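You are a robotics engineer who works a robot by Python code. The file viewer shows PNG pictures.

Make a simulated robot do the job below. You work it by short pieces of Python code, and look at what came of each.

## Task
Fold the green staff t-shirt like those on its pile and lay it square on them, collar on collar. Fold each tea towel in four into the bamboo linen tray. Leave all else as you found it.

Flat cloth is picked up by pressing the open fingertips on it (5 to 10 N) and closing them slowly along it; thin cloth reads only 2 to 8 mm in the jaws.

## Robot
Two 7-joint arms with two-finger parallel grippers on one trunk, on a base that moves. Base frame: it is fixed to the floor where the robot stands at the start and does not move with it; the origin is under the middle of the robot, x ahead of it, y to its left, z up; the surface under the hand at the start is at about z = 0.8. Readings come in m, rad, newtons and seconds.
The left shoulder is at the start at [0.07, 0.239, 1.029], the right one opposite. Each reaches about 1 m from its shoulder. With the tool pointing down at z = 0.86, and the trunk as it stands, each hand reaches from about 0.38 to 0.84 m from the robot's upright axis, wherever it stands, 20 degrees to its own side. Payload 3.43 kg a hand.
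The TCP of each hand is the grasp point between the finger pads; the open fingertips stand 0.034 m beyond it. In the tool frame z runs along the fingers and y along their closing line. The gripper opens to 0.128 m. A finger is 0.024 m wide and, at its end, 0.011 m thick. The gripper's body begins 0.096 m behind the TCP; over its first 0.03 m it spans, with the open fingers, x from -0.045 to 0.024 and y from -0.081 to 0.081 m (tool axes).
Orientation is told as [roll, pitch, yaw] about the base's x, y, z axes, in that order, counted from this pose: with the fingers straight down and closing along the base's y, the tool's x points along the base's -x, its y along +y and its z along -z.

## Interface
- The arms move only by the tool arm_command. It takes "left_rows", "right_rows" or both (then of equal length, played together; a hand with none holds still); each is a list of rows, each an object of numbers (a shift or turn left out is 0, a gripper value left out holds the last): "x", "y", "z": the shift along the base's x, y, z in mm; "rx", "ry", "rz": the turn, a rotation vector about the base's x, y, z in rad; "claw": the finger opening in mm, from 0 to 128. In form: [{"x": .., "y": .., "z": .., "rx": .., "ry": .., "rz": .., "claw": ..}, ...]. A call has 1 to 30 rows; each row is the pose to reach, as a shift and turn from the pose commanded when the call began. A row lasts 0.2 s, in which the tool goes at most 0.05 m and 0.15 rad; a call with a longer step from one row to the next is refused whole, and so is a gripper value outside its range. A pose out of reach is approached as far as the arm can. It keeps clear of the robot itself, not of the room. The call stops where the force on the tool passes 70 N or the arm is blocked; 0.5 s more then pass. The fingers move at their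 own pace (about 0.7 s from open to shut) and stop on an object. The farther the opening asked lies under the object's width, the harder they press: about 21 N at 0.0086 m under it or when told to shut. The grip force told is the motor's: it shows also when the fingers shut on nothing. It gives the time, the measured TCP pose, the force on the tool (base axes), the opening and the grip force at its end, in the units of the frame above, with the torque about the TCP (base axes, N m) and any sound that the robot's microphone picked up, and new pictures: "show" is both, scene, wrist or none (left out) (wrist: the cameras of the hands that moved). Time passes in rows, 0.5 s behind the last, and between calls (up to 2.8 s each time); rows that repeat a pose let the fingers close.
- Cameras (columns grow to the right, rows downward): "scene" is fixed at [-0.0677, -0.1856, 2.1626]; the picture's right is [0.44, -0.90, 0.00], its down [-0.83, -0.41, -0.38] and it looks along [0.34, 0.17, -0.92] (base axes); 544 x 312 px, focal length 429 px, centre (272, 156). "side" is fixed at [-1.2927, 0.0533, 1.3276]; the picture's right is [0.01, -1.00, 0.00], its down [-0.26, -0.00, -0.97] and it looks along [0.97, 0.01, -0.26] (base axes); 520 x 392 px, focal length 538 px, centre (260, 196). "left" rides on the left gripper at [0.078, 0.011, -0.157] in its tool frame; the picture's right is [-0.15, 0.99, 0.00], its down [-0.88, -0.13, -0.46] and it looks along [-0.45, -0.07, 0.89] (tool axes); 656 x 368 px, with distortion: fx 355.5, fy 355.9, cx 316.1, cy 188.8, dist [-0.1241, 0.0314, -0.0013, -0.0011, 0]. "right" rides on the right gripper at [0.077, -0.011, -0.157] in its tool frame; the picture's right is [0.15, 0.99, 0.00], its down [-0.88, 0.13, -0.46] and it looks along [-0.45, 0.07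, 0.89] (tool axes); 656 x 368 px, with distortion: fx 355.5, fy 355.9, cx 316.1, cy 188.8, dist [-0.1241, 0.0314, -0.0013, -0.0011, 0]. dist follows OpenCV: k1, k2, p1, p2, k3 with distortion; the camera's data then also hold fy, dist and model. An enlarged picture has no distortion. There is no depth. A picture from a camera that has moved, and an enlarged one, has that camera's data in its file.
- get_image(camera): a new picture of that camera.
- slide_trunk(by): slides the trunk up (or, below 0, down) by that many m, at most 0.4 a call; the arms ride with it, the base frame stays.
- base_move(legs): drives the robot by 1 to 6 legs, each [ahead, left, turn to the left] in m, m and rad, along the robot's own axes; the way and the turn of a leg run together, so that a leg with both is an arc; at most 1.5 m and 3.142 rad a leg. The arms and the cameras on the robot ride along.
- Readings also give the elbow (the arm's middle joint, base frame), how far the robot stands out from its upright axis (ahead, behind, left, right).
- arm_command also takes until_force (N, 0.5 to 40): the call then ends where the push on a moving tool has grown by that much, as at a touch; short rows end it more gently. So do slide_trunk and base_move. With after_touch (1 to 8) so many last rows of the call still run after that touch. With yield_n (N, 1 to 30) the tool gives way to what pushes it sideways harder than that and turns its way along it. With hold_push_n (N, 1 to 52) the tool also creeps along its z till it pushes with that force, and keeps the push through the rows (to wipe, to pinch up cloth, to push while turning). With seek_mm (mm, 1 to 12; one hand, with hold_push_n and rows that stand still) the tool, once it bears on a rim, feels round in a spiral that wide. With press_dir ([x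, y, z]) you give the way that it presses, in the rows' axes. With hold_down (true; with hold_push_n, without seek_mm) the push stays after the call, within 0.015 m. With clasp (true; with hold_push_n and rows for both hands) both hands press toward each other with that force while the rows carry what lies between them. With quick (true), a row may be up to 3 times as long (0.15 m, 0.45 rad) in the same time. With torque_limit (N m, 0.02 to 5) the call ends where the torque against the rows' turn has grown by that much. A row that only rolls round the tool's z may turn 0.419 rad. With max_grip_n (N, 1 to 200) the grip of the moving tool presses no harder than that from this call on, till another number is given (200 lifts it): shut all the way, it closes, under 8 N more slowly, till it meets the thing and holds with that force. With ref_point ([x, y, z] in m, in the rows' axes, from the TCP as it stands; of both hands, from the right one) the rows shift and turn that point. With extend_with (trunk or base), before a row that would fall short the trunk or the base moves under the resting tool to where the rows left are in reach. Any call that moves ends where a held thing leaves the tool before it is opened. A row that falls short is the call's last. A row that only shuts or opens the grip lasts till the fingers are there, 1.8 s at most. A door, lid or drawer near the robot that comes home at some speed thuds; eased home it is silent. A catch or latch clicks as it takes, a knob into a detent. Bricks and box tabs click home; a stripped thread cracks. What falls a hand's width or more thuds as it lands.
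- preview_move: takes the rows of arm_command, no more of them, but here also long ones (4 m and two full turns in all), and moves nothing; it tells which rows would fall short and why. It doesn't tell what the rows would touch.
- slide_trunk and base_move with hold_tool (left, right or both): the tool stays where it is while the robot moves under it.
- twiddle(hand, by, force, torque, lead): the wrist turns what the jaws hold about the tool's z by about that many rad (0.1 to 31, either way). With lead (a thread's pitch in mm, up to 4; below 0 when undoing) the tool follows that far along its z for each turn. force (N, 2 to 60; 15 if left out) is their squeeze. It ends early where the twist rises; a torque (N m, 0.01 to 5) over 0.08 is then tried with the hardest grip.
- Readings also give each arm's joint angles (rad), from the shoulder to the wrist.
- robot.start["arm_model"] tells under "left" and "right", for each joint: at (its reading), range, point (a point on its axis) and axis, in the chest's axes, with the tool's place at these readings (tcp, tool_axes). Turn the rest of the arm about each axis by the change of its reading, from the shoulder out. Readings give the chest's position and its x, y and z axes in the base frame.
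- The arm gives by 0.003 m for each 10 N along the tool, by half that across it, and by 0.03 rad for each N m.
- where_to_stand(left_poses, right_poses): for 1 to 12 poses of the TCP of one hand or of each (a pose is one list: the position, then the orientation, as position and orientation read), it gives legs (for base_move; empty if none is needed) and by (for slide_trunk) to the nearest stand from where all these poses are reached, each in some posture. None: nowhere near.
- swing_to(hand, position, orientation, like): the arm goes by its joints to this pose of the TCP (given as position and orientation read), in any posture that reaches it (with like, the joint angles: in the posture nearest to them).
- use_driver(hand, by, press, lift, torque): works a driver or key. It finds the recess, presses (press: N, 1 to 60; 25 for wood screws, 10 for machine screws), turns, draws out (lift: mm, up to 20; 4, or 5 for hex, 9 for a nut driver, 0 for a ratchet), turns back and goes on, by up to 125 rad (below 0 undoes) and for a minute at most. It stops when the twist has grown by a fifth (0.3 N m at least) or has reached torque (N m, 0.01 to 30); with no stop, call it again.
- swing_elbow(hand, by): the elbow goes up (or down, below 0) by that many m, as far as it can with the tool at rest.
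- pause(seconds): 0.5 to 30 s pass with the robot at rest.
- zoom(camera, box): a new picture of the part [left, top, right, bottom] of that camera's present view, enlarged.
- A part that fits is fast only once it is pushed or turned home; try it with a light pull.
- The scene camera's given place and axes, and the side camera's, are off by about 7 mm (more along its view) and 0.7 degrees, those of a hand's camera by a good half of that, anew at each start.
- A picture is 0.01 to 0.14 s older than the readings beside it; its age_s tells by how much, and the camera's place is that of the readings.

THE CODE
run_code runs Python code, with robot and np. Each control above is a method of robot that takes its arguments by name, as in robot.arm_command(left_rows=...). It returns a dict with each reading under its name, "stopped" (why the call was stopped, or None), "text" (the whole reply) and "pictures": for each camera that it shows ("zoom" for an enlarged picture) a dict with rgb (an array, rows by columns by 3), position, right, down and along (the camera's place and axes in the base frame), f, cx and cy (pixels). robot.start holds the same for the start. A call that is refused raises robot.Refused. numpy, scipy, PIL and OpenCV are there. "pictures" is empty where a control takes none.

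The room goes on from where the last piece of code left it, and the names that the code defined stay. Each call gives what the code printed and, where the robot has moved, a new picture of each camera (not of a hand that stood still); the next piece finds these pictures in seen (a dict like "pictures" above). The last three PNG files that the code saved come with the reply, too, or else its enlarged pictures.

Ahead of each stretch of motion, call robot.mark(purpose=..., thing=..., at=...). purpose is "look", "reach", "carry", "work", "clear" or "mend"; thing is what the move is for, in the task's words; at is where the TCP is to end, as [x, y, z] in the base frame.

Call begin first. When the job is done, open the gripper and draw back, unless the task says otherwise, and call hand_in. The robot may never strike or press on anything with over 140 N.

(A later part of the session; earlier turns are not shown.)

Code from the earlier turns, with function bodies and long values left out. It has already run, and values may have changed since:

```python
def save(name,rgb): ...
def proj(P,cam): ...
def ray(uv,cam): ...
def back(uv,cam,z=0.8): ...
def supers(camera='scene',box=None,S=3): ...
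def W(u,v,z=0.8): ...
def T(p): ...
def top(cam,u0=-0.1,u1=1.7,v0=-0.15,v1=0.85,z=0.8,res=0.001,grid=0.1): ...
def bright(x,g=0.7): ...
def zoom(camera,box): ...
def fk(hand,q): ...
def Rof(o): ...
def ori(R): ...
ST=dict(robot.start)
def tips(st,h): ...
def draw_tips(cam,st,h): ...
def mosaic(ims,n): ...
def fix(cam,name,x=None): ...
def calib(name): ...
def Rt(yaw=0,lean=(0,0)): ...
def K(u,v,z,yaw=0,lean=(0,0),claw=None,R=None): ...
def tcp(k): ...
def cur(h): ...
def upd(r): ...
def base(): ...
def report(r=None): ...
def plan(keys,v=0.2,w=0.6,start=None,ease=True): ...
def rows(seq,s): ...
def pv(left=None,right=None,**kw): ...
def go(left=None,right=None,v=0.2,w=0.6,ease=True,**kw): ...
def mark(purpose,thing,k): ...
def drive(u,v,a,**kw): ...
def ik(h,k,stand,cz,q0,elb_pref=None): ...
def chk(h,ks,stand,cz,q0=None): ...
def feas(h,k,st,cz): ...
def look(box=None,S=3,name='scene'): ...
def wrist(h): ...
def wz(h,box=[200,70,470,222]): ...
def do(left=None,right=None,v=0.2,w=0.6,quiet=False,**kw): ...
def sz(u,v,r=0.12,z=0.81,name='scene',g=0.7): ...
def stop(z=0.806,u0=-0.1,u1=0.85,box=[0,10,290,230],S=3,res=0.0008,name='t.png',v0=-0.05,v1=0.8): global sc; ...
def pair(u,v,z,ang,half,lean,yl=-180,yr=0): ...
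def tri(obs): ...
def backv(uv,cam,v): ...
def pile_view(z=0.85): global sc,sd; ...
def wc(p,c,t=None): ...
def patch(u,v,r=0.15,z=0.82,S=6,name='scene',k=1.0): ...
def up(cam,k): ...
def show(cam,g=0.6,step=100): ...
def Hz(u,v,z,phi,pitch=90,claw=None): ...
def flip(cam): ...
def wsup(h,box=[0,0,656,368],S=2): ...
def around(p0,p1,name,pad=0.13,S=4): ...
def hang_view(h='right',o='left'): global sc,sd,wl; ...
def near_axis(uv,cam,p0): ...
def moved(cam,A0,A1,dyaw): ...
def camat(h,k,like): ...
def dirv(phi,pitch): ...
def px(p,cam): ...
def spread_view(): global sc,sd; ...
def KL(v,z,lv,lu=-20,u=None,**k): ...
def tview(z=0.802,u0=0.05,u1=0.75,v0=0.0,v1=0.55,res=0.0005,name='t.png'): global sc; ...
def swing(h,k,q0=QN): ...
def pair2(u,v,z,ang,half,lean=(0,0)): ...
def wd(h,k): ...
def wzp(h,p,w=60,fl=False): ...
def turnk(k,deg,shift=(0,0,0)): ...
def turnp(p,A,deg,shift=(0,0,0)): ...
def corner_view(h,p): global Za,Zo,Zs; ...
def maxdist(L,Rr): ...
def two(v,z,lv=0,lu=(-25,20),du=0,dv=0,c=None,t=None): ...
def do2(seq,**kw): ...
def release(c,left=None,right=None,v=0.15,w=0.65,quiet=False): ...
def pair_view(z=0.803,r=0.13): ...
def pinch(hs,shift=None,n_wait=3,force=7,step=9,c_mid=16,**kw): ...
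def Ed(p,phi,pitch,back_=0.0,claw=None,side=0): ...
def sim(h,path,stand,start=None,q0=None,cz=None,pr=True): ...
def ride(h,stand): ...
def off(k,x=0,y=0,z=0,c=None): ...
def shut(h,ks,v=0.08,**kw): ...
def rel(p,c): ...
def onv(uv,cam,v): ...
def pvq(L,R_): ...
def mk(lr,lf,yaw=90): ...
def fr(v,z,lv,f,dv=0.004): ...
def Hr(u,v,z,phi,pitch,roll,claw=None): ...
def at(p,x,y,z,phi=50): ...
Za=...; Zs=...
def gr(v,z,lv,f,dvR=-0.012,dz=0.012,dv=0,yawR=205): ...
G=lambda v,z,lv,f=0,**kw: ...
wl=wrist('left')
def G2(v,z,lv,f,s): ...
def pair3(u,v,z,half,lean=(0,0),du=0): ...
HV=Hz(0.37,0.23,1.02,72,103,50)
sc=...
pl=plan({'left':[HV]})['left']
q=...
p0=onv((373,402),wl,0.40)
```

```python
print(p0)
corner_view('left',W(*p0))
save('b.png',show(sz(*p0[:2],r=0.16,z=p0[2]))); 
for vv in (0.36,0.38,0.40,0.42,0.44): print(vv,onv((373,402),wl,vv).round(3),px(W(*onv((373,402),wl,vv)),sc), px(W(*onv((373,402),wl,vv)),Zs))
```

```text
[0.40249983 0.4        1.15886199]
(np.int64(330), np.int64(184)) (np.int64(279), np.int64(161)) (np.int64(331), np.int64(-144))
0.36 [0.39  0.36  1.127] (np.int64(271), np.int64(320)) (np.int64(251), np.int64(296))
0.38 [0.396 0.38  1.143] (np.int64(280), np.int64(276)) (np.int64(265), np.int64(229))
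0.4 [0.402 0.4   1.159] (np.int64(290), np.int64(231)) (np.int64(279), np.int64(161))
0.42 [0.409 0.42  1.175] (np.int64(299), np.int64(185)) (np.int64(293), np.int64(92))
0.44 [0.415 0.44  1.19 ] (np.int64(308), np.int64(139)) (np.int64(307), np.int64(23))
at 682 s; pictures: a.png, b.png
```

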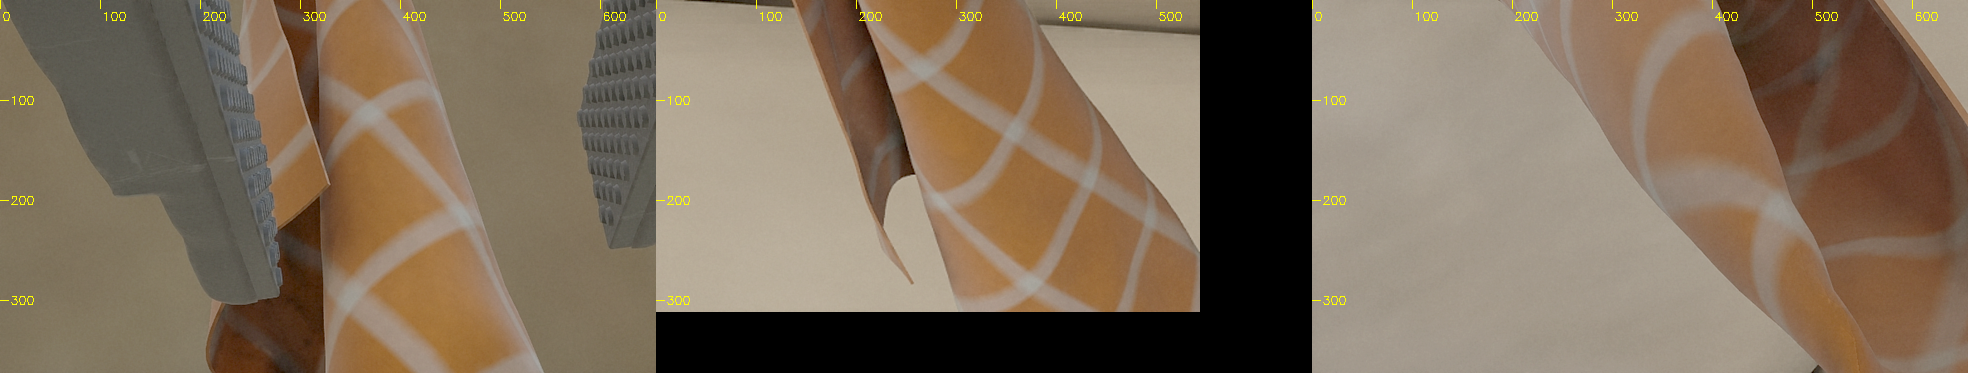

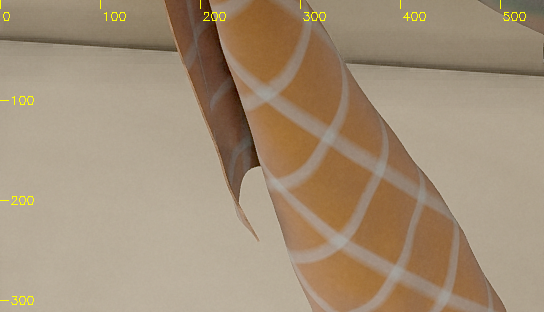

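```python
pc,e=tri([((328,184),Za),((256,283),Zs)]); print('corner',T(pc).round(4),e,np.linalg.norm(pc-cur('right')['p']))
print('scene cam',T(Zs['position']).round(2),'left cam',T(Za['position']).round(2))
def epi(uv,cA,cB,vs):
    return [(round(v,3),tuple(onv(uv,cA,v).round(3)),tuple(int(a) for a in px(W(*onv(uv,cA,v)),cB))) for v in vs]
for uv in[(276,230),(300,208),(210,305),(300,110),(283,50)]:
    print(uv); 
    for x in epi(uv,Za,Zs,np.arange(0.36,0.45,0.01)): print('   ',[float(a) for a in x[1]],x[2])
save('a.png',mosaic([show(up(Zs,2)),show(up(Za,2))],1))
```

```text
corner [0.3918 0.3644 1.1304] [array([2. , 0.8]), array([-1.5, -0.6])] 0.30099135163877644
scene cam [ 0.86 -0.32  2.17] left cam [0.3  0.07 0.9 ]
(276, 230)
    [0.373, 0.36, 1.11] (221, 320)
    [0.376, 0.37, 1.117] (227, 287)
    [0.378, 0.38, 1.124] (233, 255)
    [0.381, 0.39, 1.132] (238, 223)
    [0.383, 0.4, 1.139] (244, 190)
    [0.385, 0.41, 1.146] (250, 157)
    [0.388, 0.42, 1.153] (256, 124)
    [0.39, 0.43, 1.161] (262, 91)
    [0.393, 0.44, 1.168] (268, 58)
    [0.395, 0.45, 1.175] (273, 24)
(300, 208)
    [0.381, 0.36, 1.118] (234, 309)
    [0.383, 0.37, 1.125] (240, 276)
    [0.386, 0.38, 1.133] (246, 243)
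    [0.389, 0.39, 1.141] (253, 210)
    [0.392, 0.4, 1.148] (259, 177)
    [0.394, 0.41, 1.156] (265, 143)
    [0.397, 0.42, 1.163] (272, 110)
    [0.4, 0.43, 1.171] (278, 76)
    [0.402, 0.44, 1.178] (284, 42)
    [0.405, 0.45, 1.186] (291, 8)
(210, 305)
    [0.354, 0.36, 1.085] (193, 353)
    [0.356, 0.37, 1.091] (197, 322)
    [0.357, 0.38, 1.097] (202, 292)
    [0.359, 0.39, 1.104] (207, 261)
    [0.361, 0.4, 1.11] (211, 231)
    [0.363, 0.41, 1.117] (216, 200)
    [0.364, 0.42, 1.123] (220, 169)
    [0.366, 0.43, 1.129] (225, 138)
    [0.368, 0.44, 1.136] (230, 107)
    [0.37, 0.45, 1.142] (234, 76)
(300, 110)
    [0.384, 0.36, 1.155] (211, 252)
    [0.387, 0.37, 1.164] (216, 216)
    [0.39, 0.38, 1.173] (222, 180)
    [0.392, 0.39, 1.182] (228, 144)
    [0.395, 0.4, 1.191] (233, 107)
    [0.398, 0.41, 1.199] (239, 70)
    [0.401, 0.42, 1.208] (245, 32)
    [0.403, 0.43, 1.217] (250, -5)
    [0.406, 0.44, 1.226] (256, -43)
    [0.409, 0.45, 1.235] (262, -81)
(283, 50)
    [0.38, 0.36, 1.18] (180, 212)
    [0.383, 0.37, 1.19] (184, 173)
    [0.386, 0.38, 1.2] (189, 135)
    [0.389, 0.39, 1.209] (193, 96)
    [0.391, 0.4, 1.219] (198, 56)
    [0.394, 0.41, 1.229] (202, 17)
    [0.397, 0.42, 1.238] (207, -23)
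    [0.399, 0.43, 1.248] (212, -64)
    [0.402, 0.44, 1.258] (216, -104)
    [0.405, 0.45, 1.267] (221, -146)
at 682 s; pictures: a.png
```

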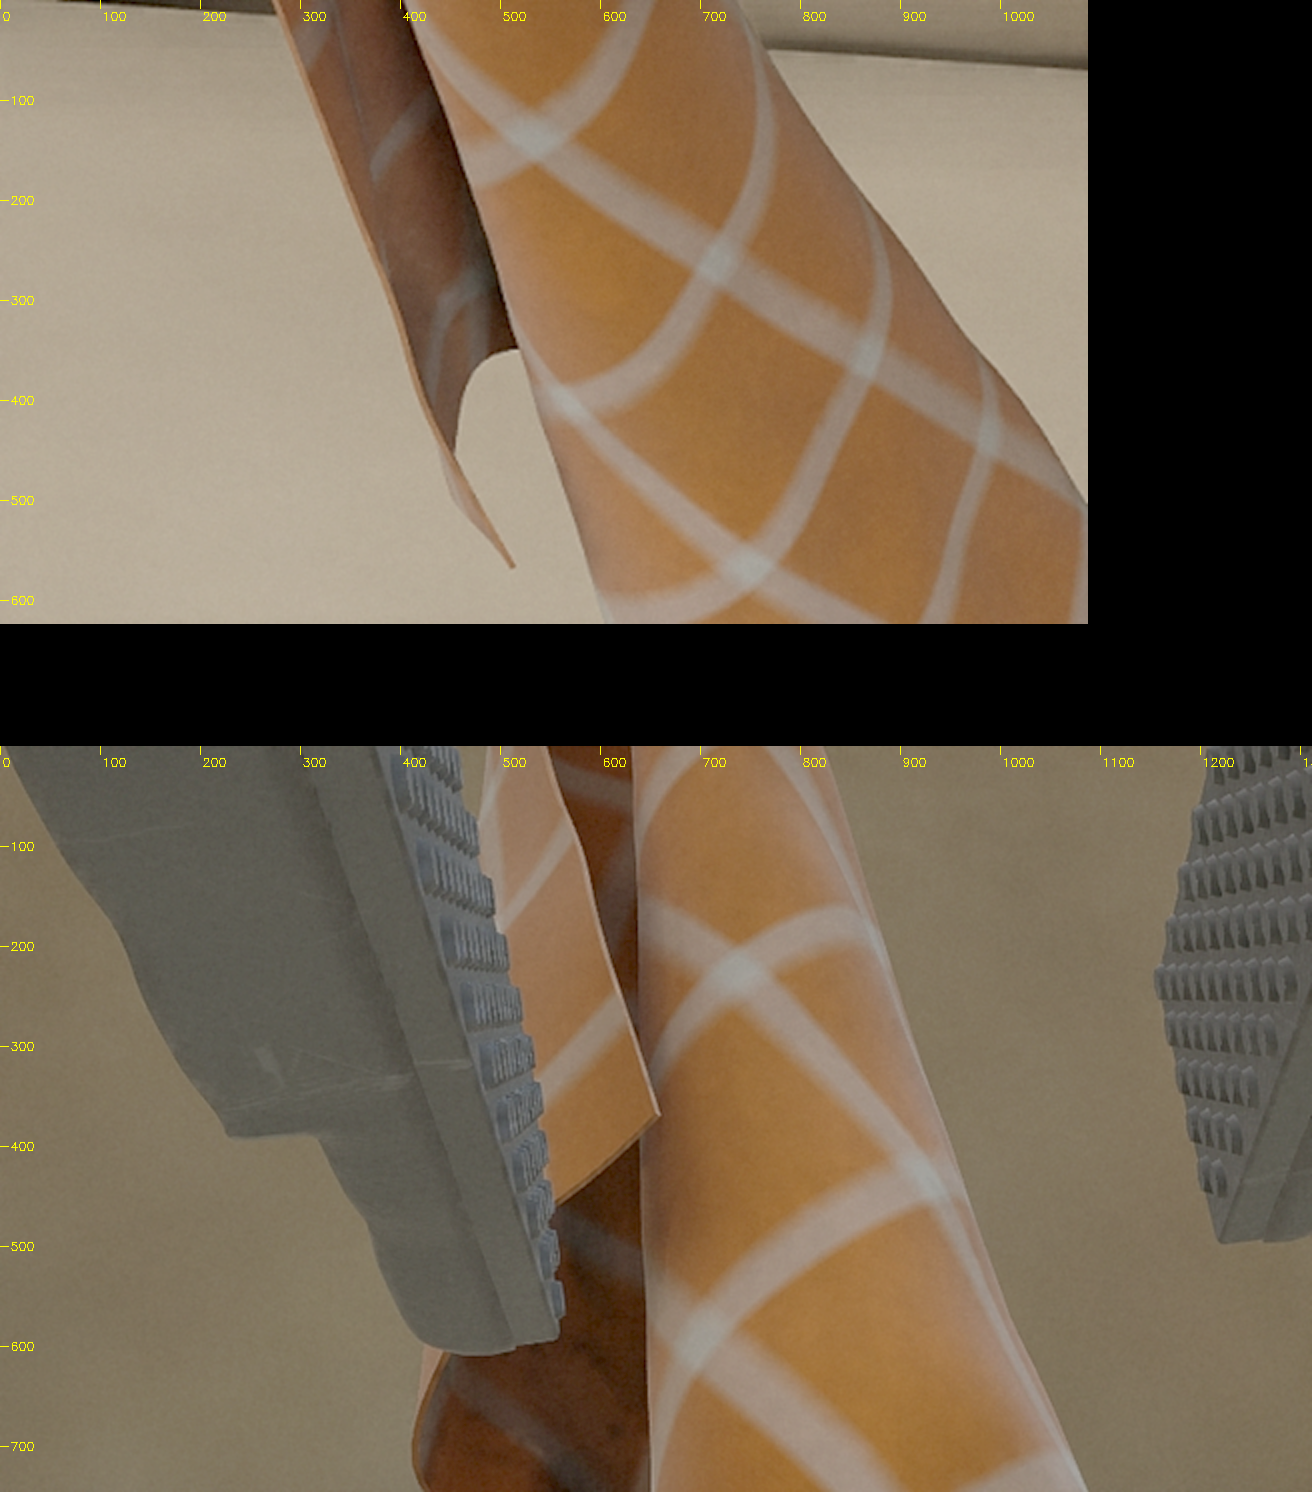

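```python
for uv in[(368,112),(350,298),(465,215)]:
    print(uv)
    for x in epi(uv,Za,Zs,np.arange(0.37,0.45,0.01)): print('   ',[float(a) for a in x[1]],x[2])
for phi in(95,105,115):
    G=Hz(*T(pc),phi,103); 
    print(phi,[rel(W(*p),G) for p in[(0.384,0.372,1.126),(0.378,0.38,1.124),(0.364,0.42,1.12),(0.387,0.37,1.164)]])
```

```text
(368, 112)
    [0.409, 0.37, 1.165] (275, 218)
    [0.413, 0.38, 1.174] (282, 182)
    [0.416, 0.39, 1.183] (290, 146)
    [0.42, 0.4, 1.192] (298, 109)
    [0.423, 0.41, 1.201] (306, 72)
    [0.427, 0.42, 1.21] (314, 35)
    [0.43, 0.43, 1.219] (322, -3)
    [0.434, 0.44, 1.227] (330, -41)
    [0.438, 0.45, 1.236] (338, -79)
(350, 298)
    [0.395, 0.37, 1.095] (294, 324)
    [0.398, 0.38, 1.101] (302, 294)
    [0.402, 0.39, 1.107] (310, 263)
    [0.405, 0.4, 1.114] (318, 232)
    [0.408, 0.41, 1.12] (327, 202)
    [0.411, 0.42, 1.127] (335, 171)
    [0.414, 0.43, 1.133] (343, 140)
    [0.417, 0.44, 1.14] (351, 108)
    [0.42, 0.45, 1.146] (359, 77)
(465, 215)
    [0.435, 0.37, 1.126] (373, 285)
    [0.44, 0.38, 1.133] (384, 252)
    [0.444, 0.39, 1.141] (396, 219)
    [0.449, 0.4, 1.148] (407, 186)
    [0.453, 0.41, 1.156] (418, 153)
    [0.458, 0.42, 1.164] (430, 120)
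    [0.462, 0.43, 1.171] (441, 86)
    [0.466, 0.44, 1.179] (452, 52)
    [0.471, 0.45, 1.186] (464, 18)
95 [array([6.2, 7.1, 7.1]), array([10. , 12.4, 14.9]), array([23.2, 22.9, 54. ]), array([-31.4,   4.3,  13.4])]
105 [array([6.4, 5.6, 8.1]), array([10.4,  9.3, 16.7]), array([23.8, 12.5, 57. ]), array([-31.2,   3.2,  14. ])]
115 [array([6.6, 3.9, 8.9]), array([10.7,  5.9, 18. ]), array([24.1,  1.7, 58.2]), array([-31.1,   2. ,  14.5])]
at 682 s; pictures: none, as the robot has not moved
```

```python
G=Hz(*T(pc),112,103)
pre=off(G,-22,12,-40,30)
sim('left',[pre],base())
r=do(left=[pre],v=0.2)
corner_view('left',pc)
```

```text
(np.float64(0.4239551905605121), np.float64(-0.301935483335099), np.float64(0.27205092404919223)) n 7 err 0.000 dq 0.62 |q6|min 0.10 elbow u 0.18..0.35 zmin 0.96 end [-0.01 -0.35 -0.55  1.81 -1.83 -0.8   1.23]
7 rows: every row is in reach
  > left joints allow a turn about the tool's z of: [4.189, -1.745]
left tip [0.3978 0.3194 1.1424] zdir [-0.37  0.9   0.22] ydir [-0.93 -0.37 -0.01] gap 0.0308 grip 0.0 F [-3.2 -1.6  0. ] elb [ 0.26 -0.13  0.96] q [ 0.18 -0.11 -0.84  1.83 -1.57 -1.19  1.17]
right tip [0.4396 0.4298 1.4207] zdir [-0.    0.45 -0.89] ydir [-0.57  0.73  0.37] gap 0.0022 grip 21.1 F [-3.5 -1.1  1.1] elb [0.72 0.15 1.57] q [ 2.03  0.22 -1.51  1.32 -1.6   1.62 -1.07]
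base [ 0.424 -0.302  0.272] chest z 1.3762 t 687.1
(np.int64(323), np.int64(179)) (np.int64(277), np.int64(162)) (np.int64(324), np.int64(-317))
at 687 s; pictures: scene, left, side, a.png
```

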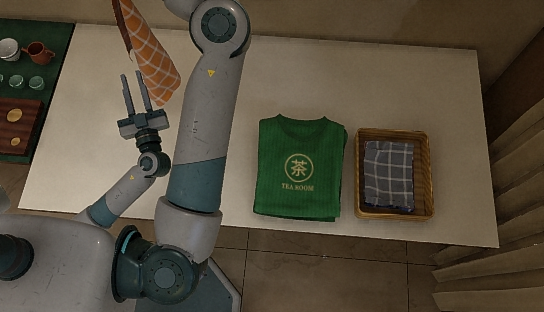

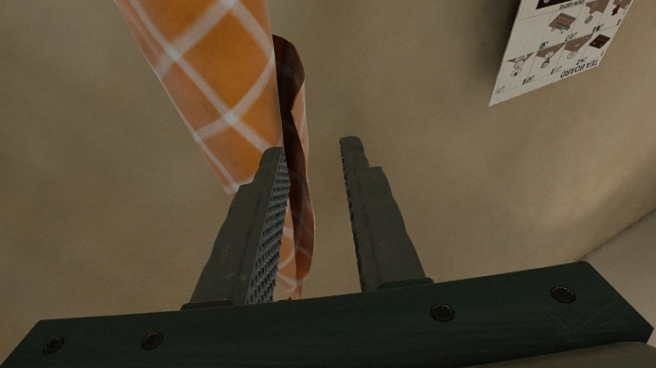

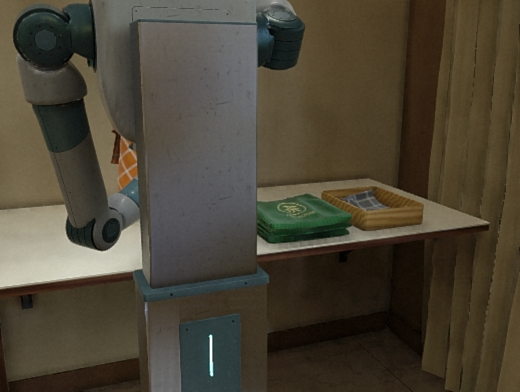

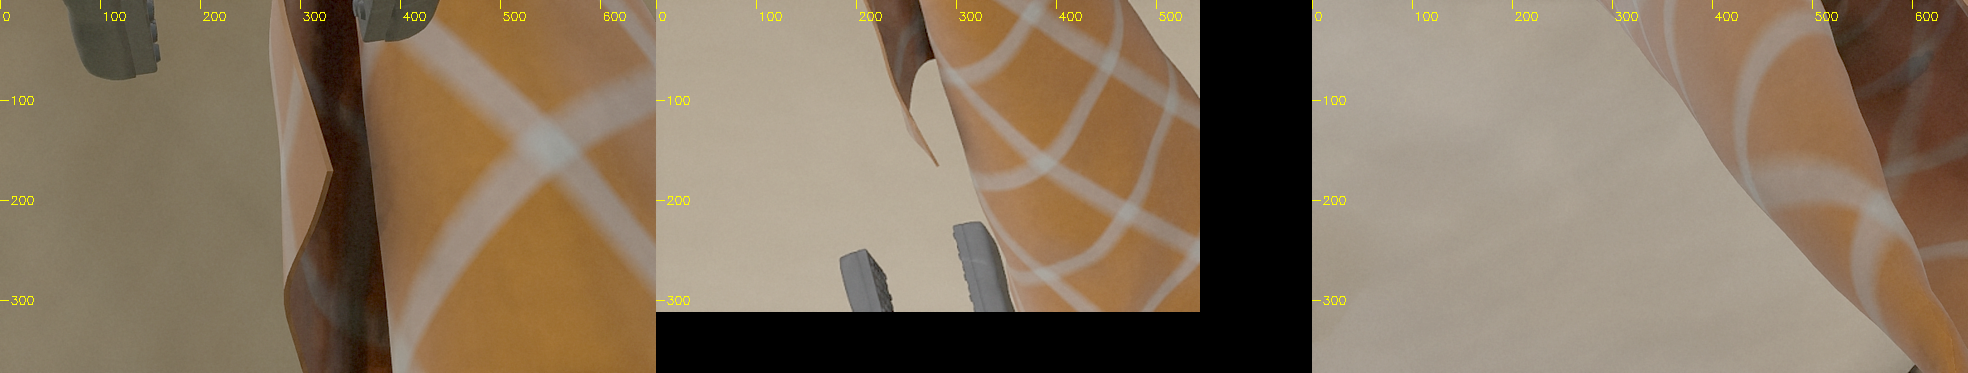

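```python
pc,e=tri([((331,171),Za),((281,166),Zs)]); print(T(pc).round(4),e)
pc=onv((331,171),Za,T(pc)[1]); pc=W(*pc)
G=Hz(*T(pc),112,103); print(rel(cur('left')['p'],G))
r=do(left=[off(G,-22,13,-5,30),off(G,-19,13.5,18,30),off(G,-14,13.5,27,30)],v=0.08)
corner_view('left',pc)
```

```text
[0.394  0.3626 1.1305] [array([-1.1, -0. ]), array([ 0.7, -0.2])]
[-21.   12.9 -37.6]
6 rows: every row is in reach
  > left joints allow a turn about the tool's z of: [4.189, -1.745]
left tip [0.3721 0.3781 1.15  ] zdir [-0.37  0.9   0.22] ydir [-0.93 -0.38  0.  ] gap 0.0308 grip 0.0 F [-3.3 -1.9  0.2] elb [ 0.25 -0.09  0.97] q [ 0.27 -0.09 -0.75  1.76 -1.48 -1.13  1.18]
right tip [0.4395 0.4297 1.4207] zdir [-0.    0.45 -0.89] ydir [-0.57  0.73  0.37] gap 0.0022 grip 20.5 F [-3.3 -0.7  0.8] elb [0.73 0.15 1.57] q [ 2.03  0.22 -1.51  1.32 -1.6   1.62 -1.07]
base [ 0.424 -0.302  0.272] chest z 1.3762 t 688.9
(np.int64(322), np.int64(184)) (np.int64(275), np.int64(158)) (np.int64(323), np.int64(-312))
at 691 s; pictures: scene, left, side, a.png
```

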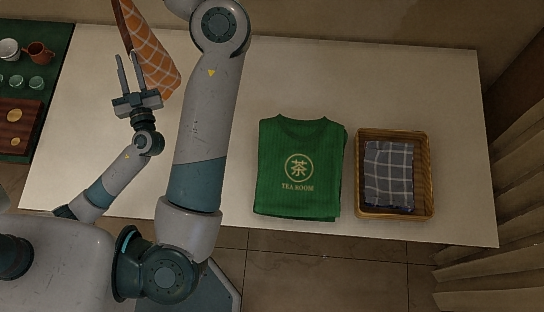

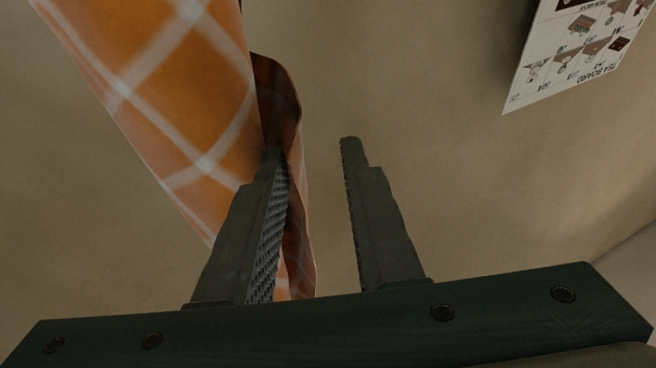

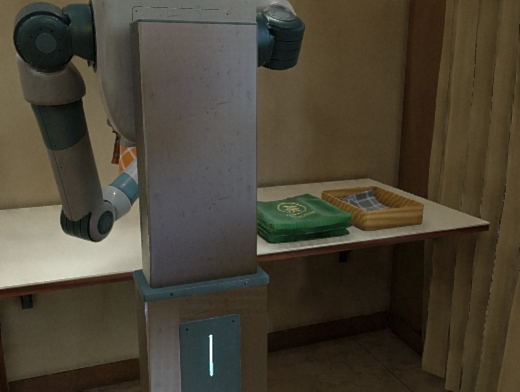

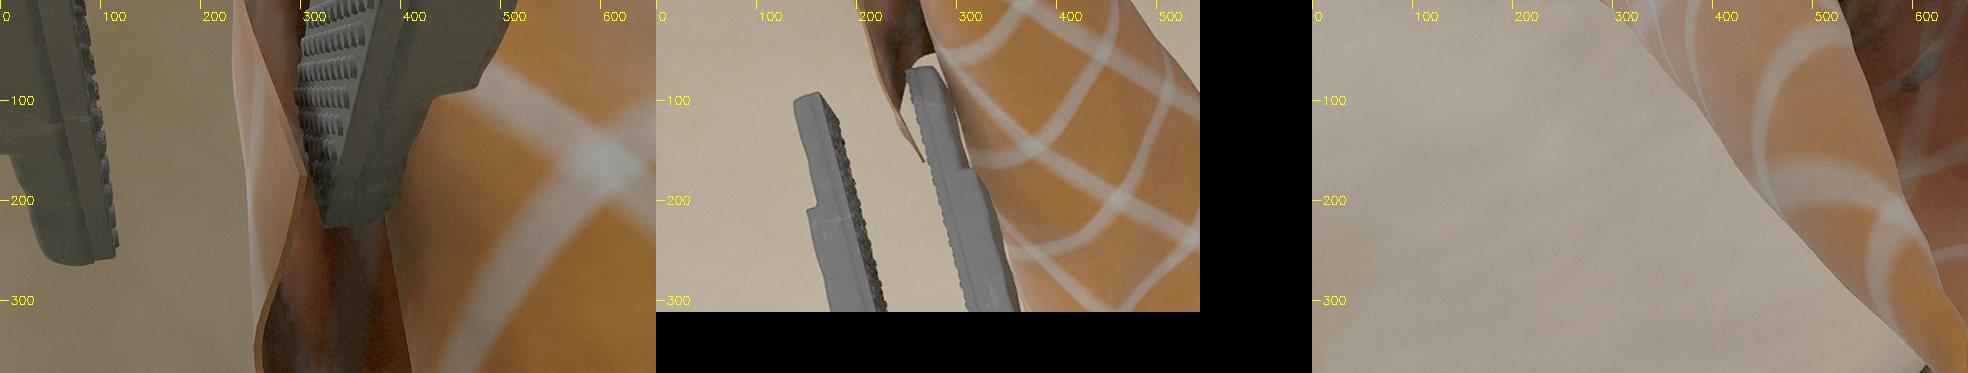

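```python
p2,e=tri([((305,176),Za),((267,162),Zs)]); print(rel(p2,cur('left')),e)
r=shut('left',[off(cur('left'),0,-2,0,26)]); report(r)
corner_view('left',pc)
```

```text
[ 12.8 -12.1 -27.7] [array([-2.2, -0. ]), array([ 0.9, -0.2])]
  > left joints allow a turn about the tool's z of: [4.189, -1.745]
left tip [0.3742 0.3792 1.1495] zdir [-0.37  0.9   0.23] ydir [-0.93 -0.38  0.  ] gap 0.002 grip 20.5 F [-3.8 -1.8  0.1] elb [ 0.25 -0.09  0.98] q [ 0.28 -0.09 -0.75  1.75 -1.49 -1.13  1.19]
right tip [0.4394 0.4298 1.4207] zdir [-0.    0.45 -0.89] ydir [-0.57  0.73  0.37] gap 0.0022 grip 20.7 F [-3.3 -0.8  1.1] elb [0.73 0.15 1.57] q [ 2.03  0.22 -1.51  1.32 -1.6   1.62 -1.07]
base [ 0.424 -0.302  0.272] chest z 1.3762 t 691.6
(np.int64(325), np.int64(183)) (np.int64(275), np.int64(158)) (np.int64(323), np.int64(-312))
at 692 s; pictures: scene, left, side, a.png
```

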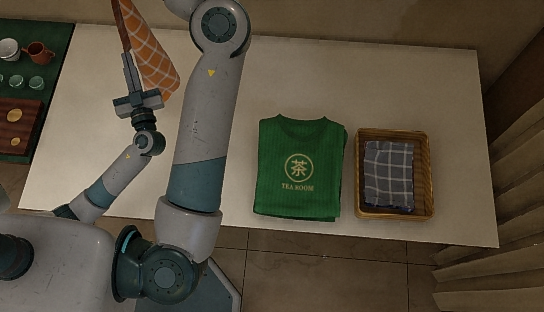

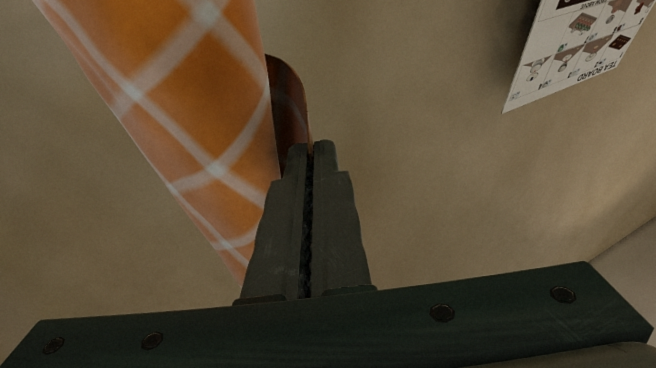

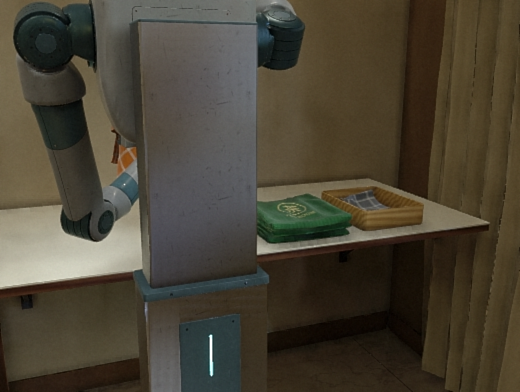

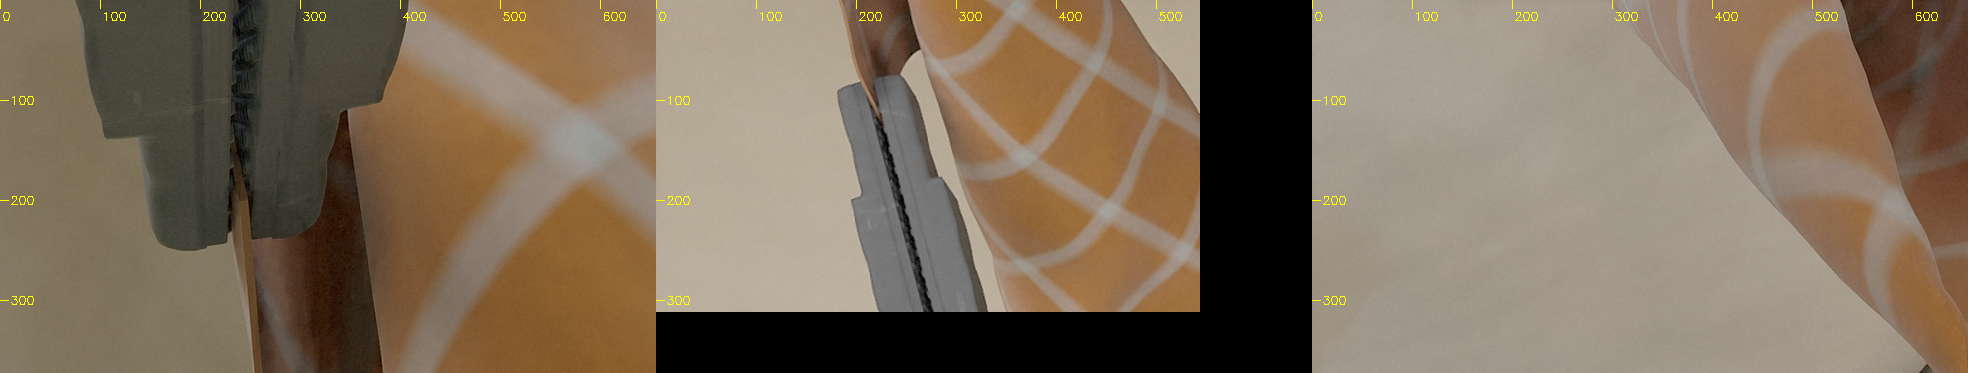

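```python
L=[Hz(0.345,0.385,1.17,92,88),Hz(0.305,0.405,1.215,62,62),Hz(0.285,0.425,1.26,30,36),K(0.28,0.44,1.29,-90,(-16,0))]
Rr=[K(0.46,0.435,1.41,310,(0,-22)),K(0.505,0.44,1.385,320,(0,-16)),K(0.54,0.45,1.335,328,(0,-9)),K(0.553,0.46,1.285,335,(0,-3))]
print(maxdist(L,Rr))
sim('left',L,base()); sim('right',Rr,base()); pv(L,Rr)
```

```text
0.2816569780408287
(np.float64(0.4239551905605121), np.float64(-0.301935483335099), np.float64(0.27205092404919223)) n 22 err 0.000 dq 0.23 |q6|min 1.06 elbow u -0.03..0.24 zmin 0.97 end [ 1.53  0.33 -0.88  1.04  1.4  -1.96 -0.88]
(np.float64(0.4239551905605121), np.float64(-0.301935483335099), np.float64(0.27205092404919223)) n 7 err 0.000 dq 0.16 |q6|min 1.64 elbow u 0.72..0.76 zmin 1.48 end [ 1.81  0.26 -1.54  0.95 -1.47  1.74 -2.  ]
22 rows: every row is in reach
at 692 s; pictures: scene, side
```

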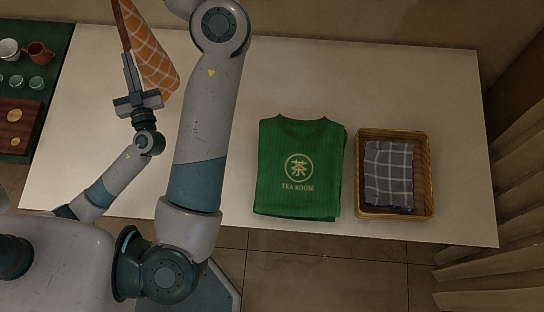

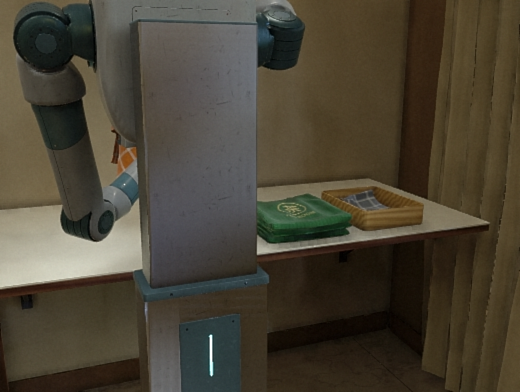

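```python
mark('work','orange tea towel',L[-1])
r=do(L,Rr,v=0.18,w=0.6)
spread_view(); spread_view()
save('c.png',show(look([60,100,260,260],S=4,name='side')))
```

```text
22 rows: every row is in reach
  > left joints allow a turn about the tool's z of: [2.094, -3.84]
  > right joints allow a turn about the tool's z of: [5.061, -0.873]
left tip [0.2804 0.4404 1.2902] zdir [ 0.28  0.   -0.96] ydir [-0.  1.  0.] gap 0.002 grip 21.5 F [-0.5 -0.4 -0.7] elb [0.04 0.17 1.41] q [ 1.61  0.4  -1.08  1.11  1.59 -1.85 -0.83]
right tip [0.5517 0.4599 1.2851] zdir [-0.    0.06 -1.  ] ydir [-0.91  0.42  0.03] gap 0.0022 grip 20.6 F [-1.2 -0.3  0.6] elb [0.76 0.18 1.48] q [ 1.83  0.29 -1.55  1.03 -1.45  1.73 -1.95]
base [ 0.424 -0.302  0.272] chest z 1.3785 t 698.0
at 699 s; pictures: scene, right, left, side, a.png, b.png, c.png
```

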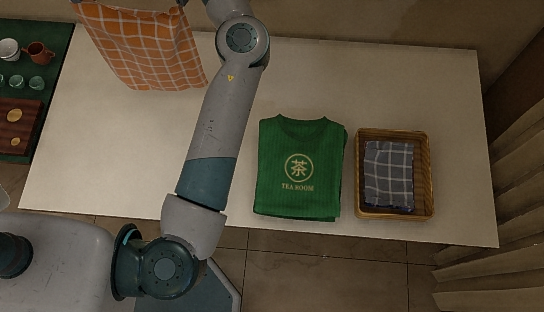

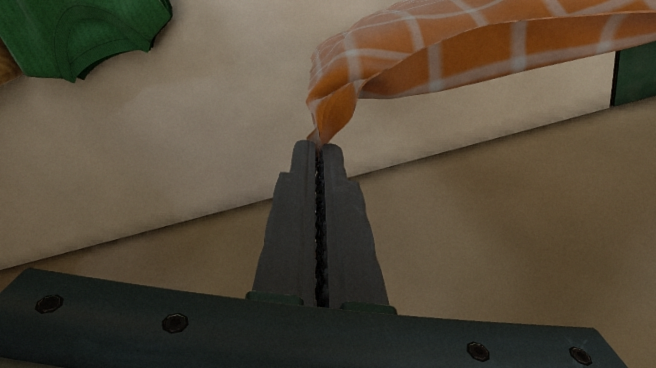

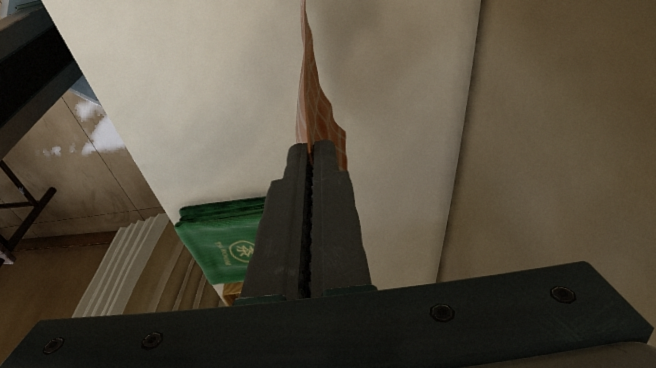

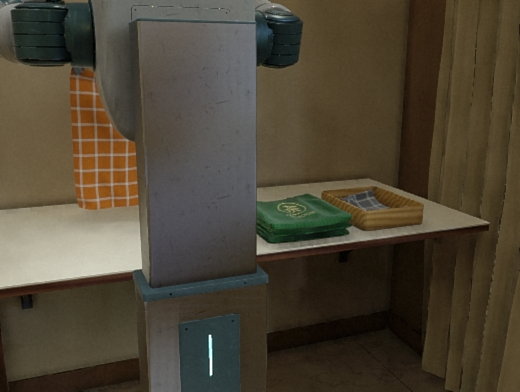

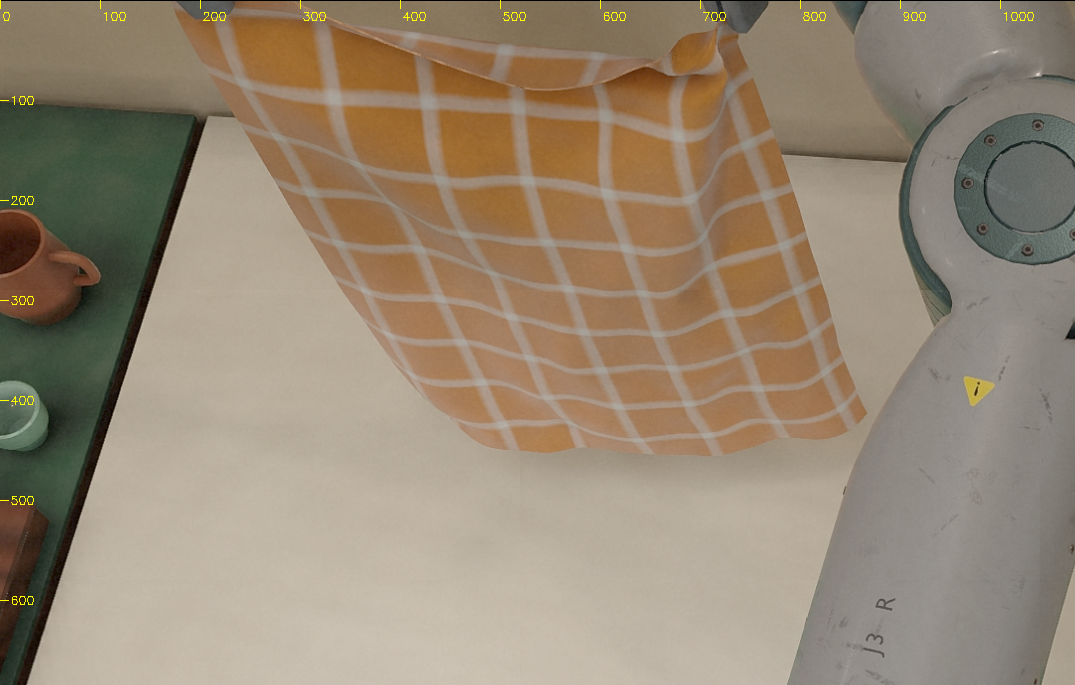

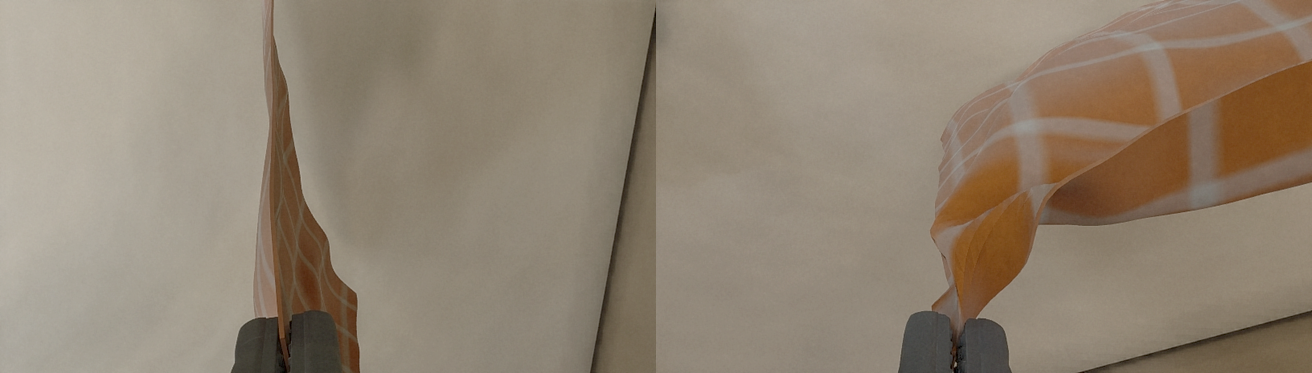

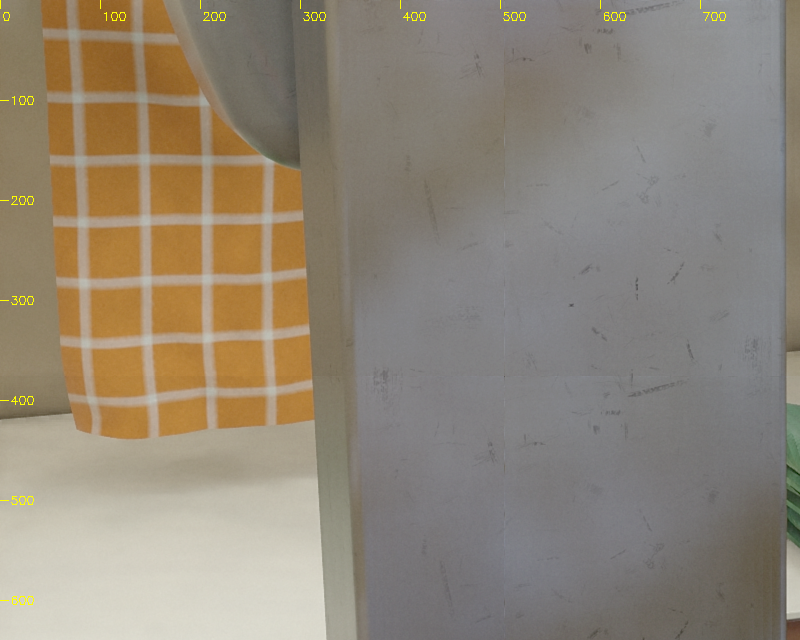

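```python
r=do([K(0.275,0.44,1.29,-90,(-16,0))],[K(0.567,0.452,1.287,325,(0,-3))],v=0.08)
spread_view(); spread_view()
sd=look([60,60,160,230],S=4,name='side'); wr=wsup('right',[250,0,656,200],S=2)
save('c.png',mosaic([show(sd),show(wr)],2))
```

```text
3 rows: every row is in reach
  > left joints allow a turn about the tool's z of: [2.094, -3.84]
  > right joints allow a turn about the tool's z of: [4.887, -1.222]
left tip [0.2744 0.4407 1.2904] zdir [ 0.27 -0.   -0.96] ydir [0. 1. 0.] gap 0.002 grip 21.0 F [-0.3 -0.2 -0.7] elb [0.04 0.17 1.42] q [ 1.64  0.41 -1.14  1.1   1.63 -1.82 -0.84]
right tip [0.5672 0.4522 1.2868] zdir [ 0.01  0.05 -1.  ] ydir [-0.82  0.57  0.02] gap 0.0022 grip 20.7 F [-2.4 -0.3  0. ] elb [0.77 0.17 1.49] q [ 1.84  0.33 -1.56  1.07 -1.44  1.74 -1.78]
base [ 0.424 -0.302  0.272] chest z 1.3766 t 700.6
at 704 s; pictures: scene, right, left, side, a.png, b.png, c.png
```

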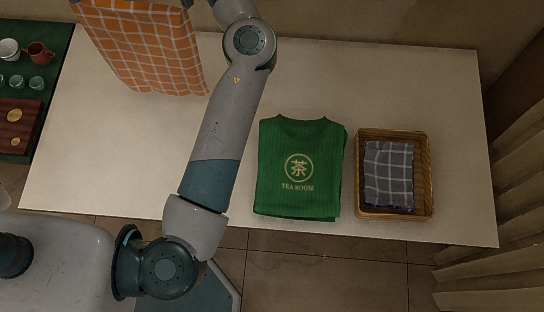

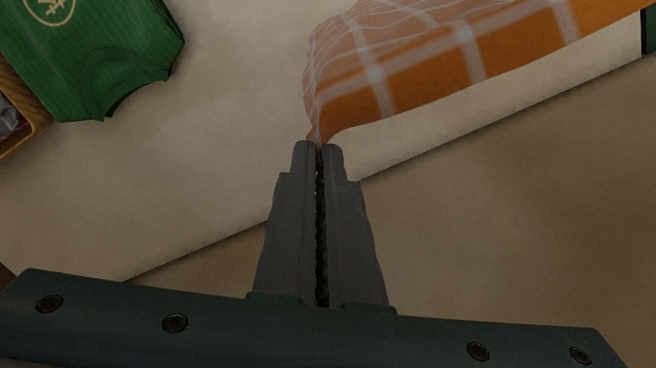

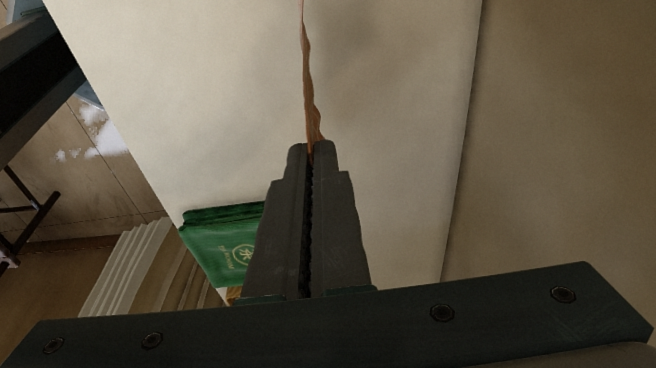

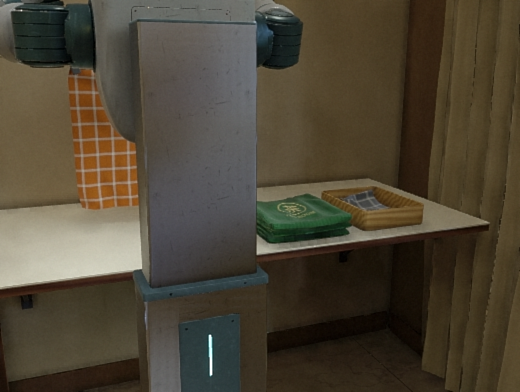

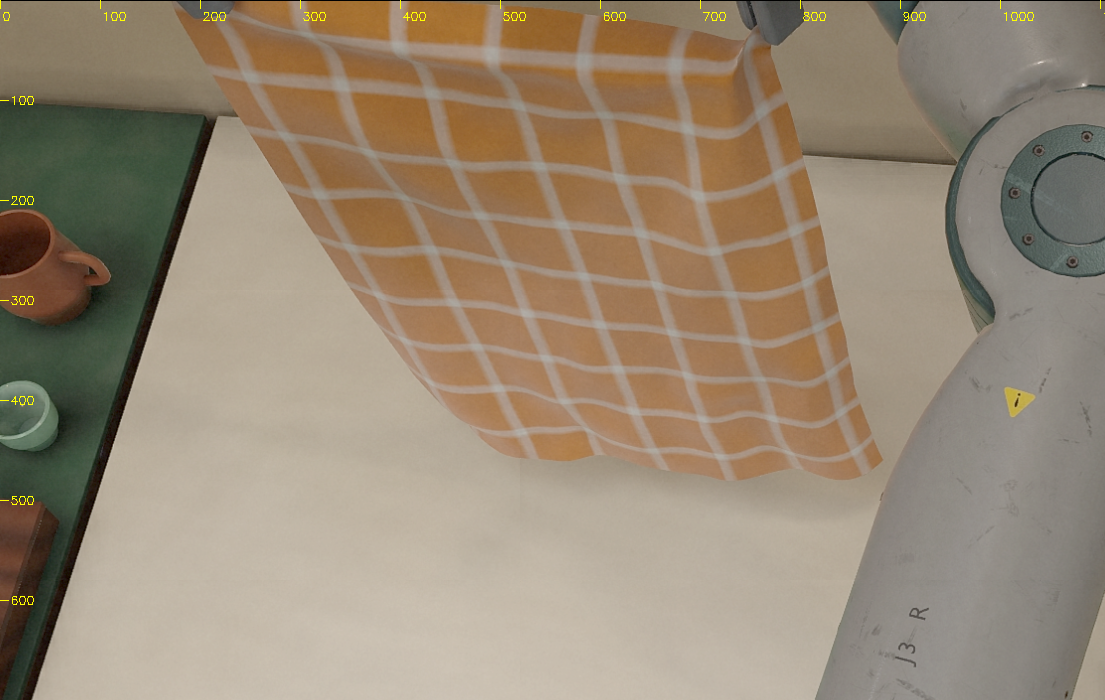

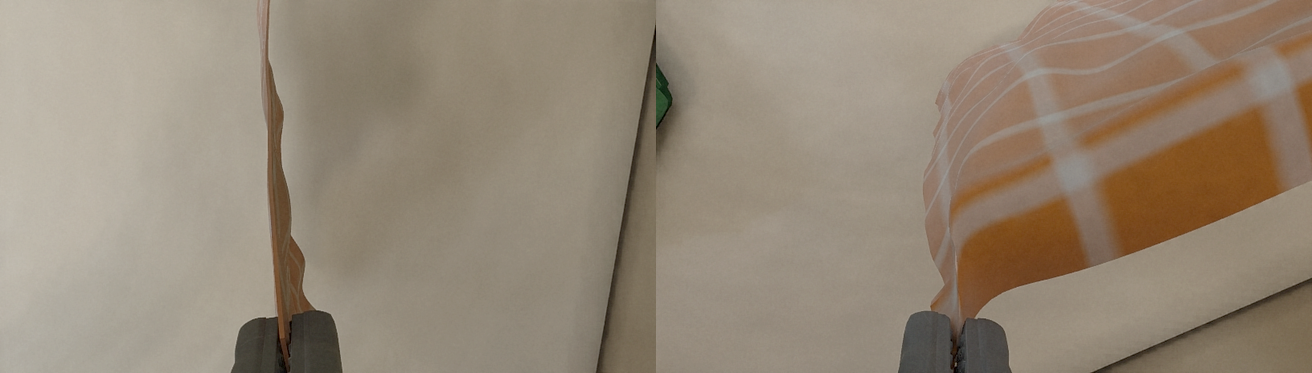

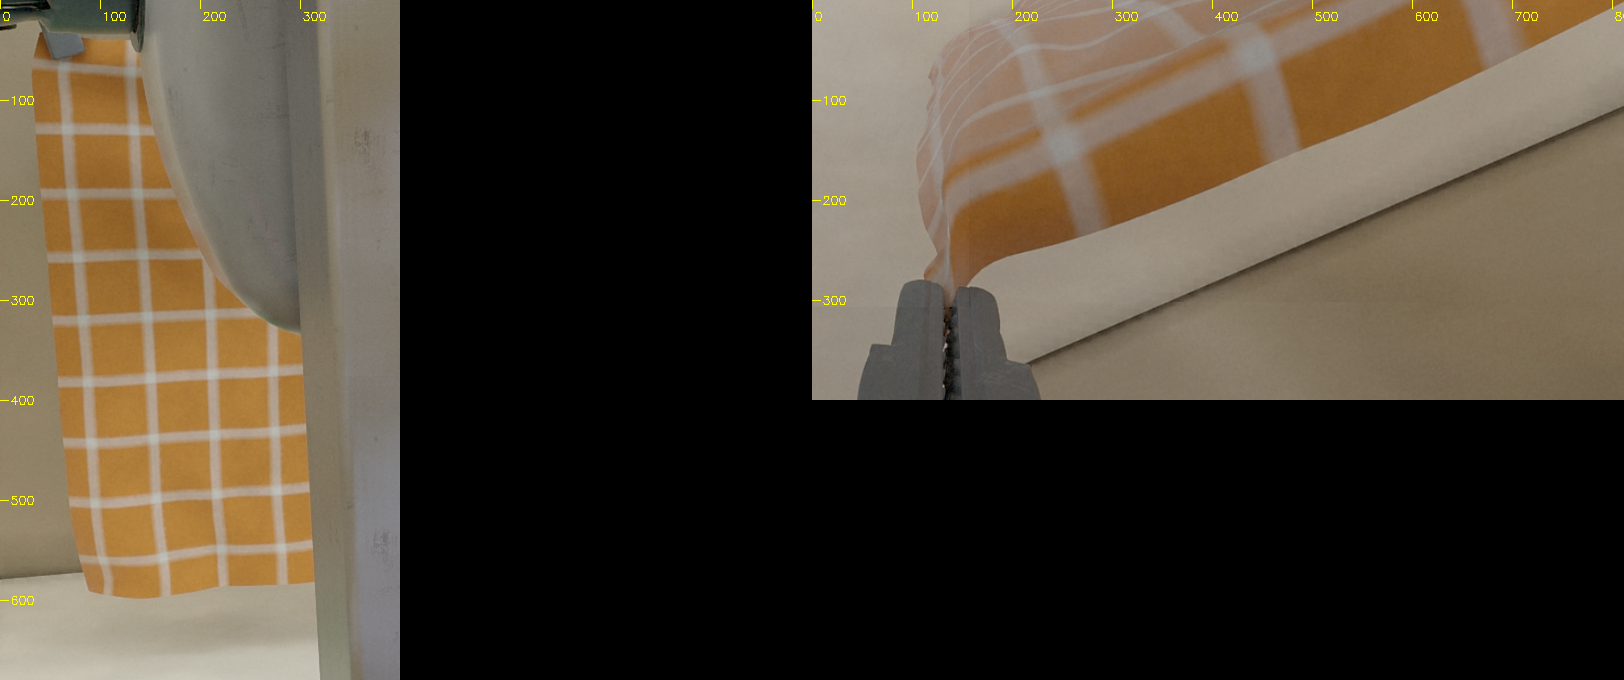

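```python
for a,b in[((530,458),(165,596)),((597,455),(224,586)),((665,470),(283,583))]:
    p,e=tri([(a,sc),(b,sd)]); print(T(p).round(3),e)
p,e=tri([((884,461),sc),((117,78),wr)]); print('BR',T(p).round(3),e)
p,e=tri([((738,68),sc),((135,205),wr)]); print('ridge end',T(p).round(3),e)
p,e=tri([((677,66),sc),((250,145),wr)]); print('x1',T(p).round(3),e)
p,e=tri([((582,62),sc),((443,55),wr)]); print('x2',T(p).round(3),e)
for uv in[(884,461),(840,478),(730,480),(665,470),(530,458)]: print(onv(uv,sc,0.44).round(3),onv(uv,sc,0.43).round(3))
print(onv((88,590),sd,0.44).round(3),onv((33,70),sd,0.44).round(3),onv((65,66),sd,0.44).round(3))
```

```text
[0.317 0.425 0.855] [array([0.6, 0.2]), array([-0.2, -0.2])]
[0.365 0.43  0.858] [array([0.7, 0.2]), array([-0.4, -0.3])]
[0.413 0.423 0.857] [array([-0.9, -0.6]), array([1. , 0.3])]
BR [0.567 0.439 0.861] [array([-1. ,  0.4]), array([-0.4,  0.9])]
ridge end [0.552 0.424 1.28 ] [array([ 0.6, -0.5]), array([ 0.6, -1.1])]
x1 [0.519 0.425 1.277] [array([-1.2,  0.4]), array([-1.5,  2.2])]
x2 [0.466 0.427 1.274] [array([-3. , -0.4]), array([-5.7,  3.5])]
[0.567 0.44  0.861] [0.571 0.43  0.878]
[0.532 0.44  0.832] [0.536 0.43  0.85 ]
[0.449 0.44  0.818] [0.454 0.43  0.836]
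[0.403 0.44  0.826] [0.409 0.43  0.843]
[0.305 0.44  0.829] [0.313 0.43  0.847]
[0.258 0.44  0.862] [0.249 0.44  1.279] [0.272 0.44  1.281]
at 704 s; pictures: none, as the robot has not moved
```

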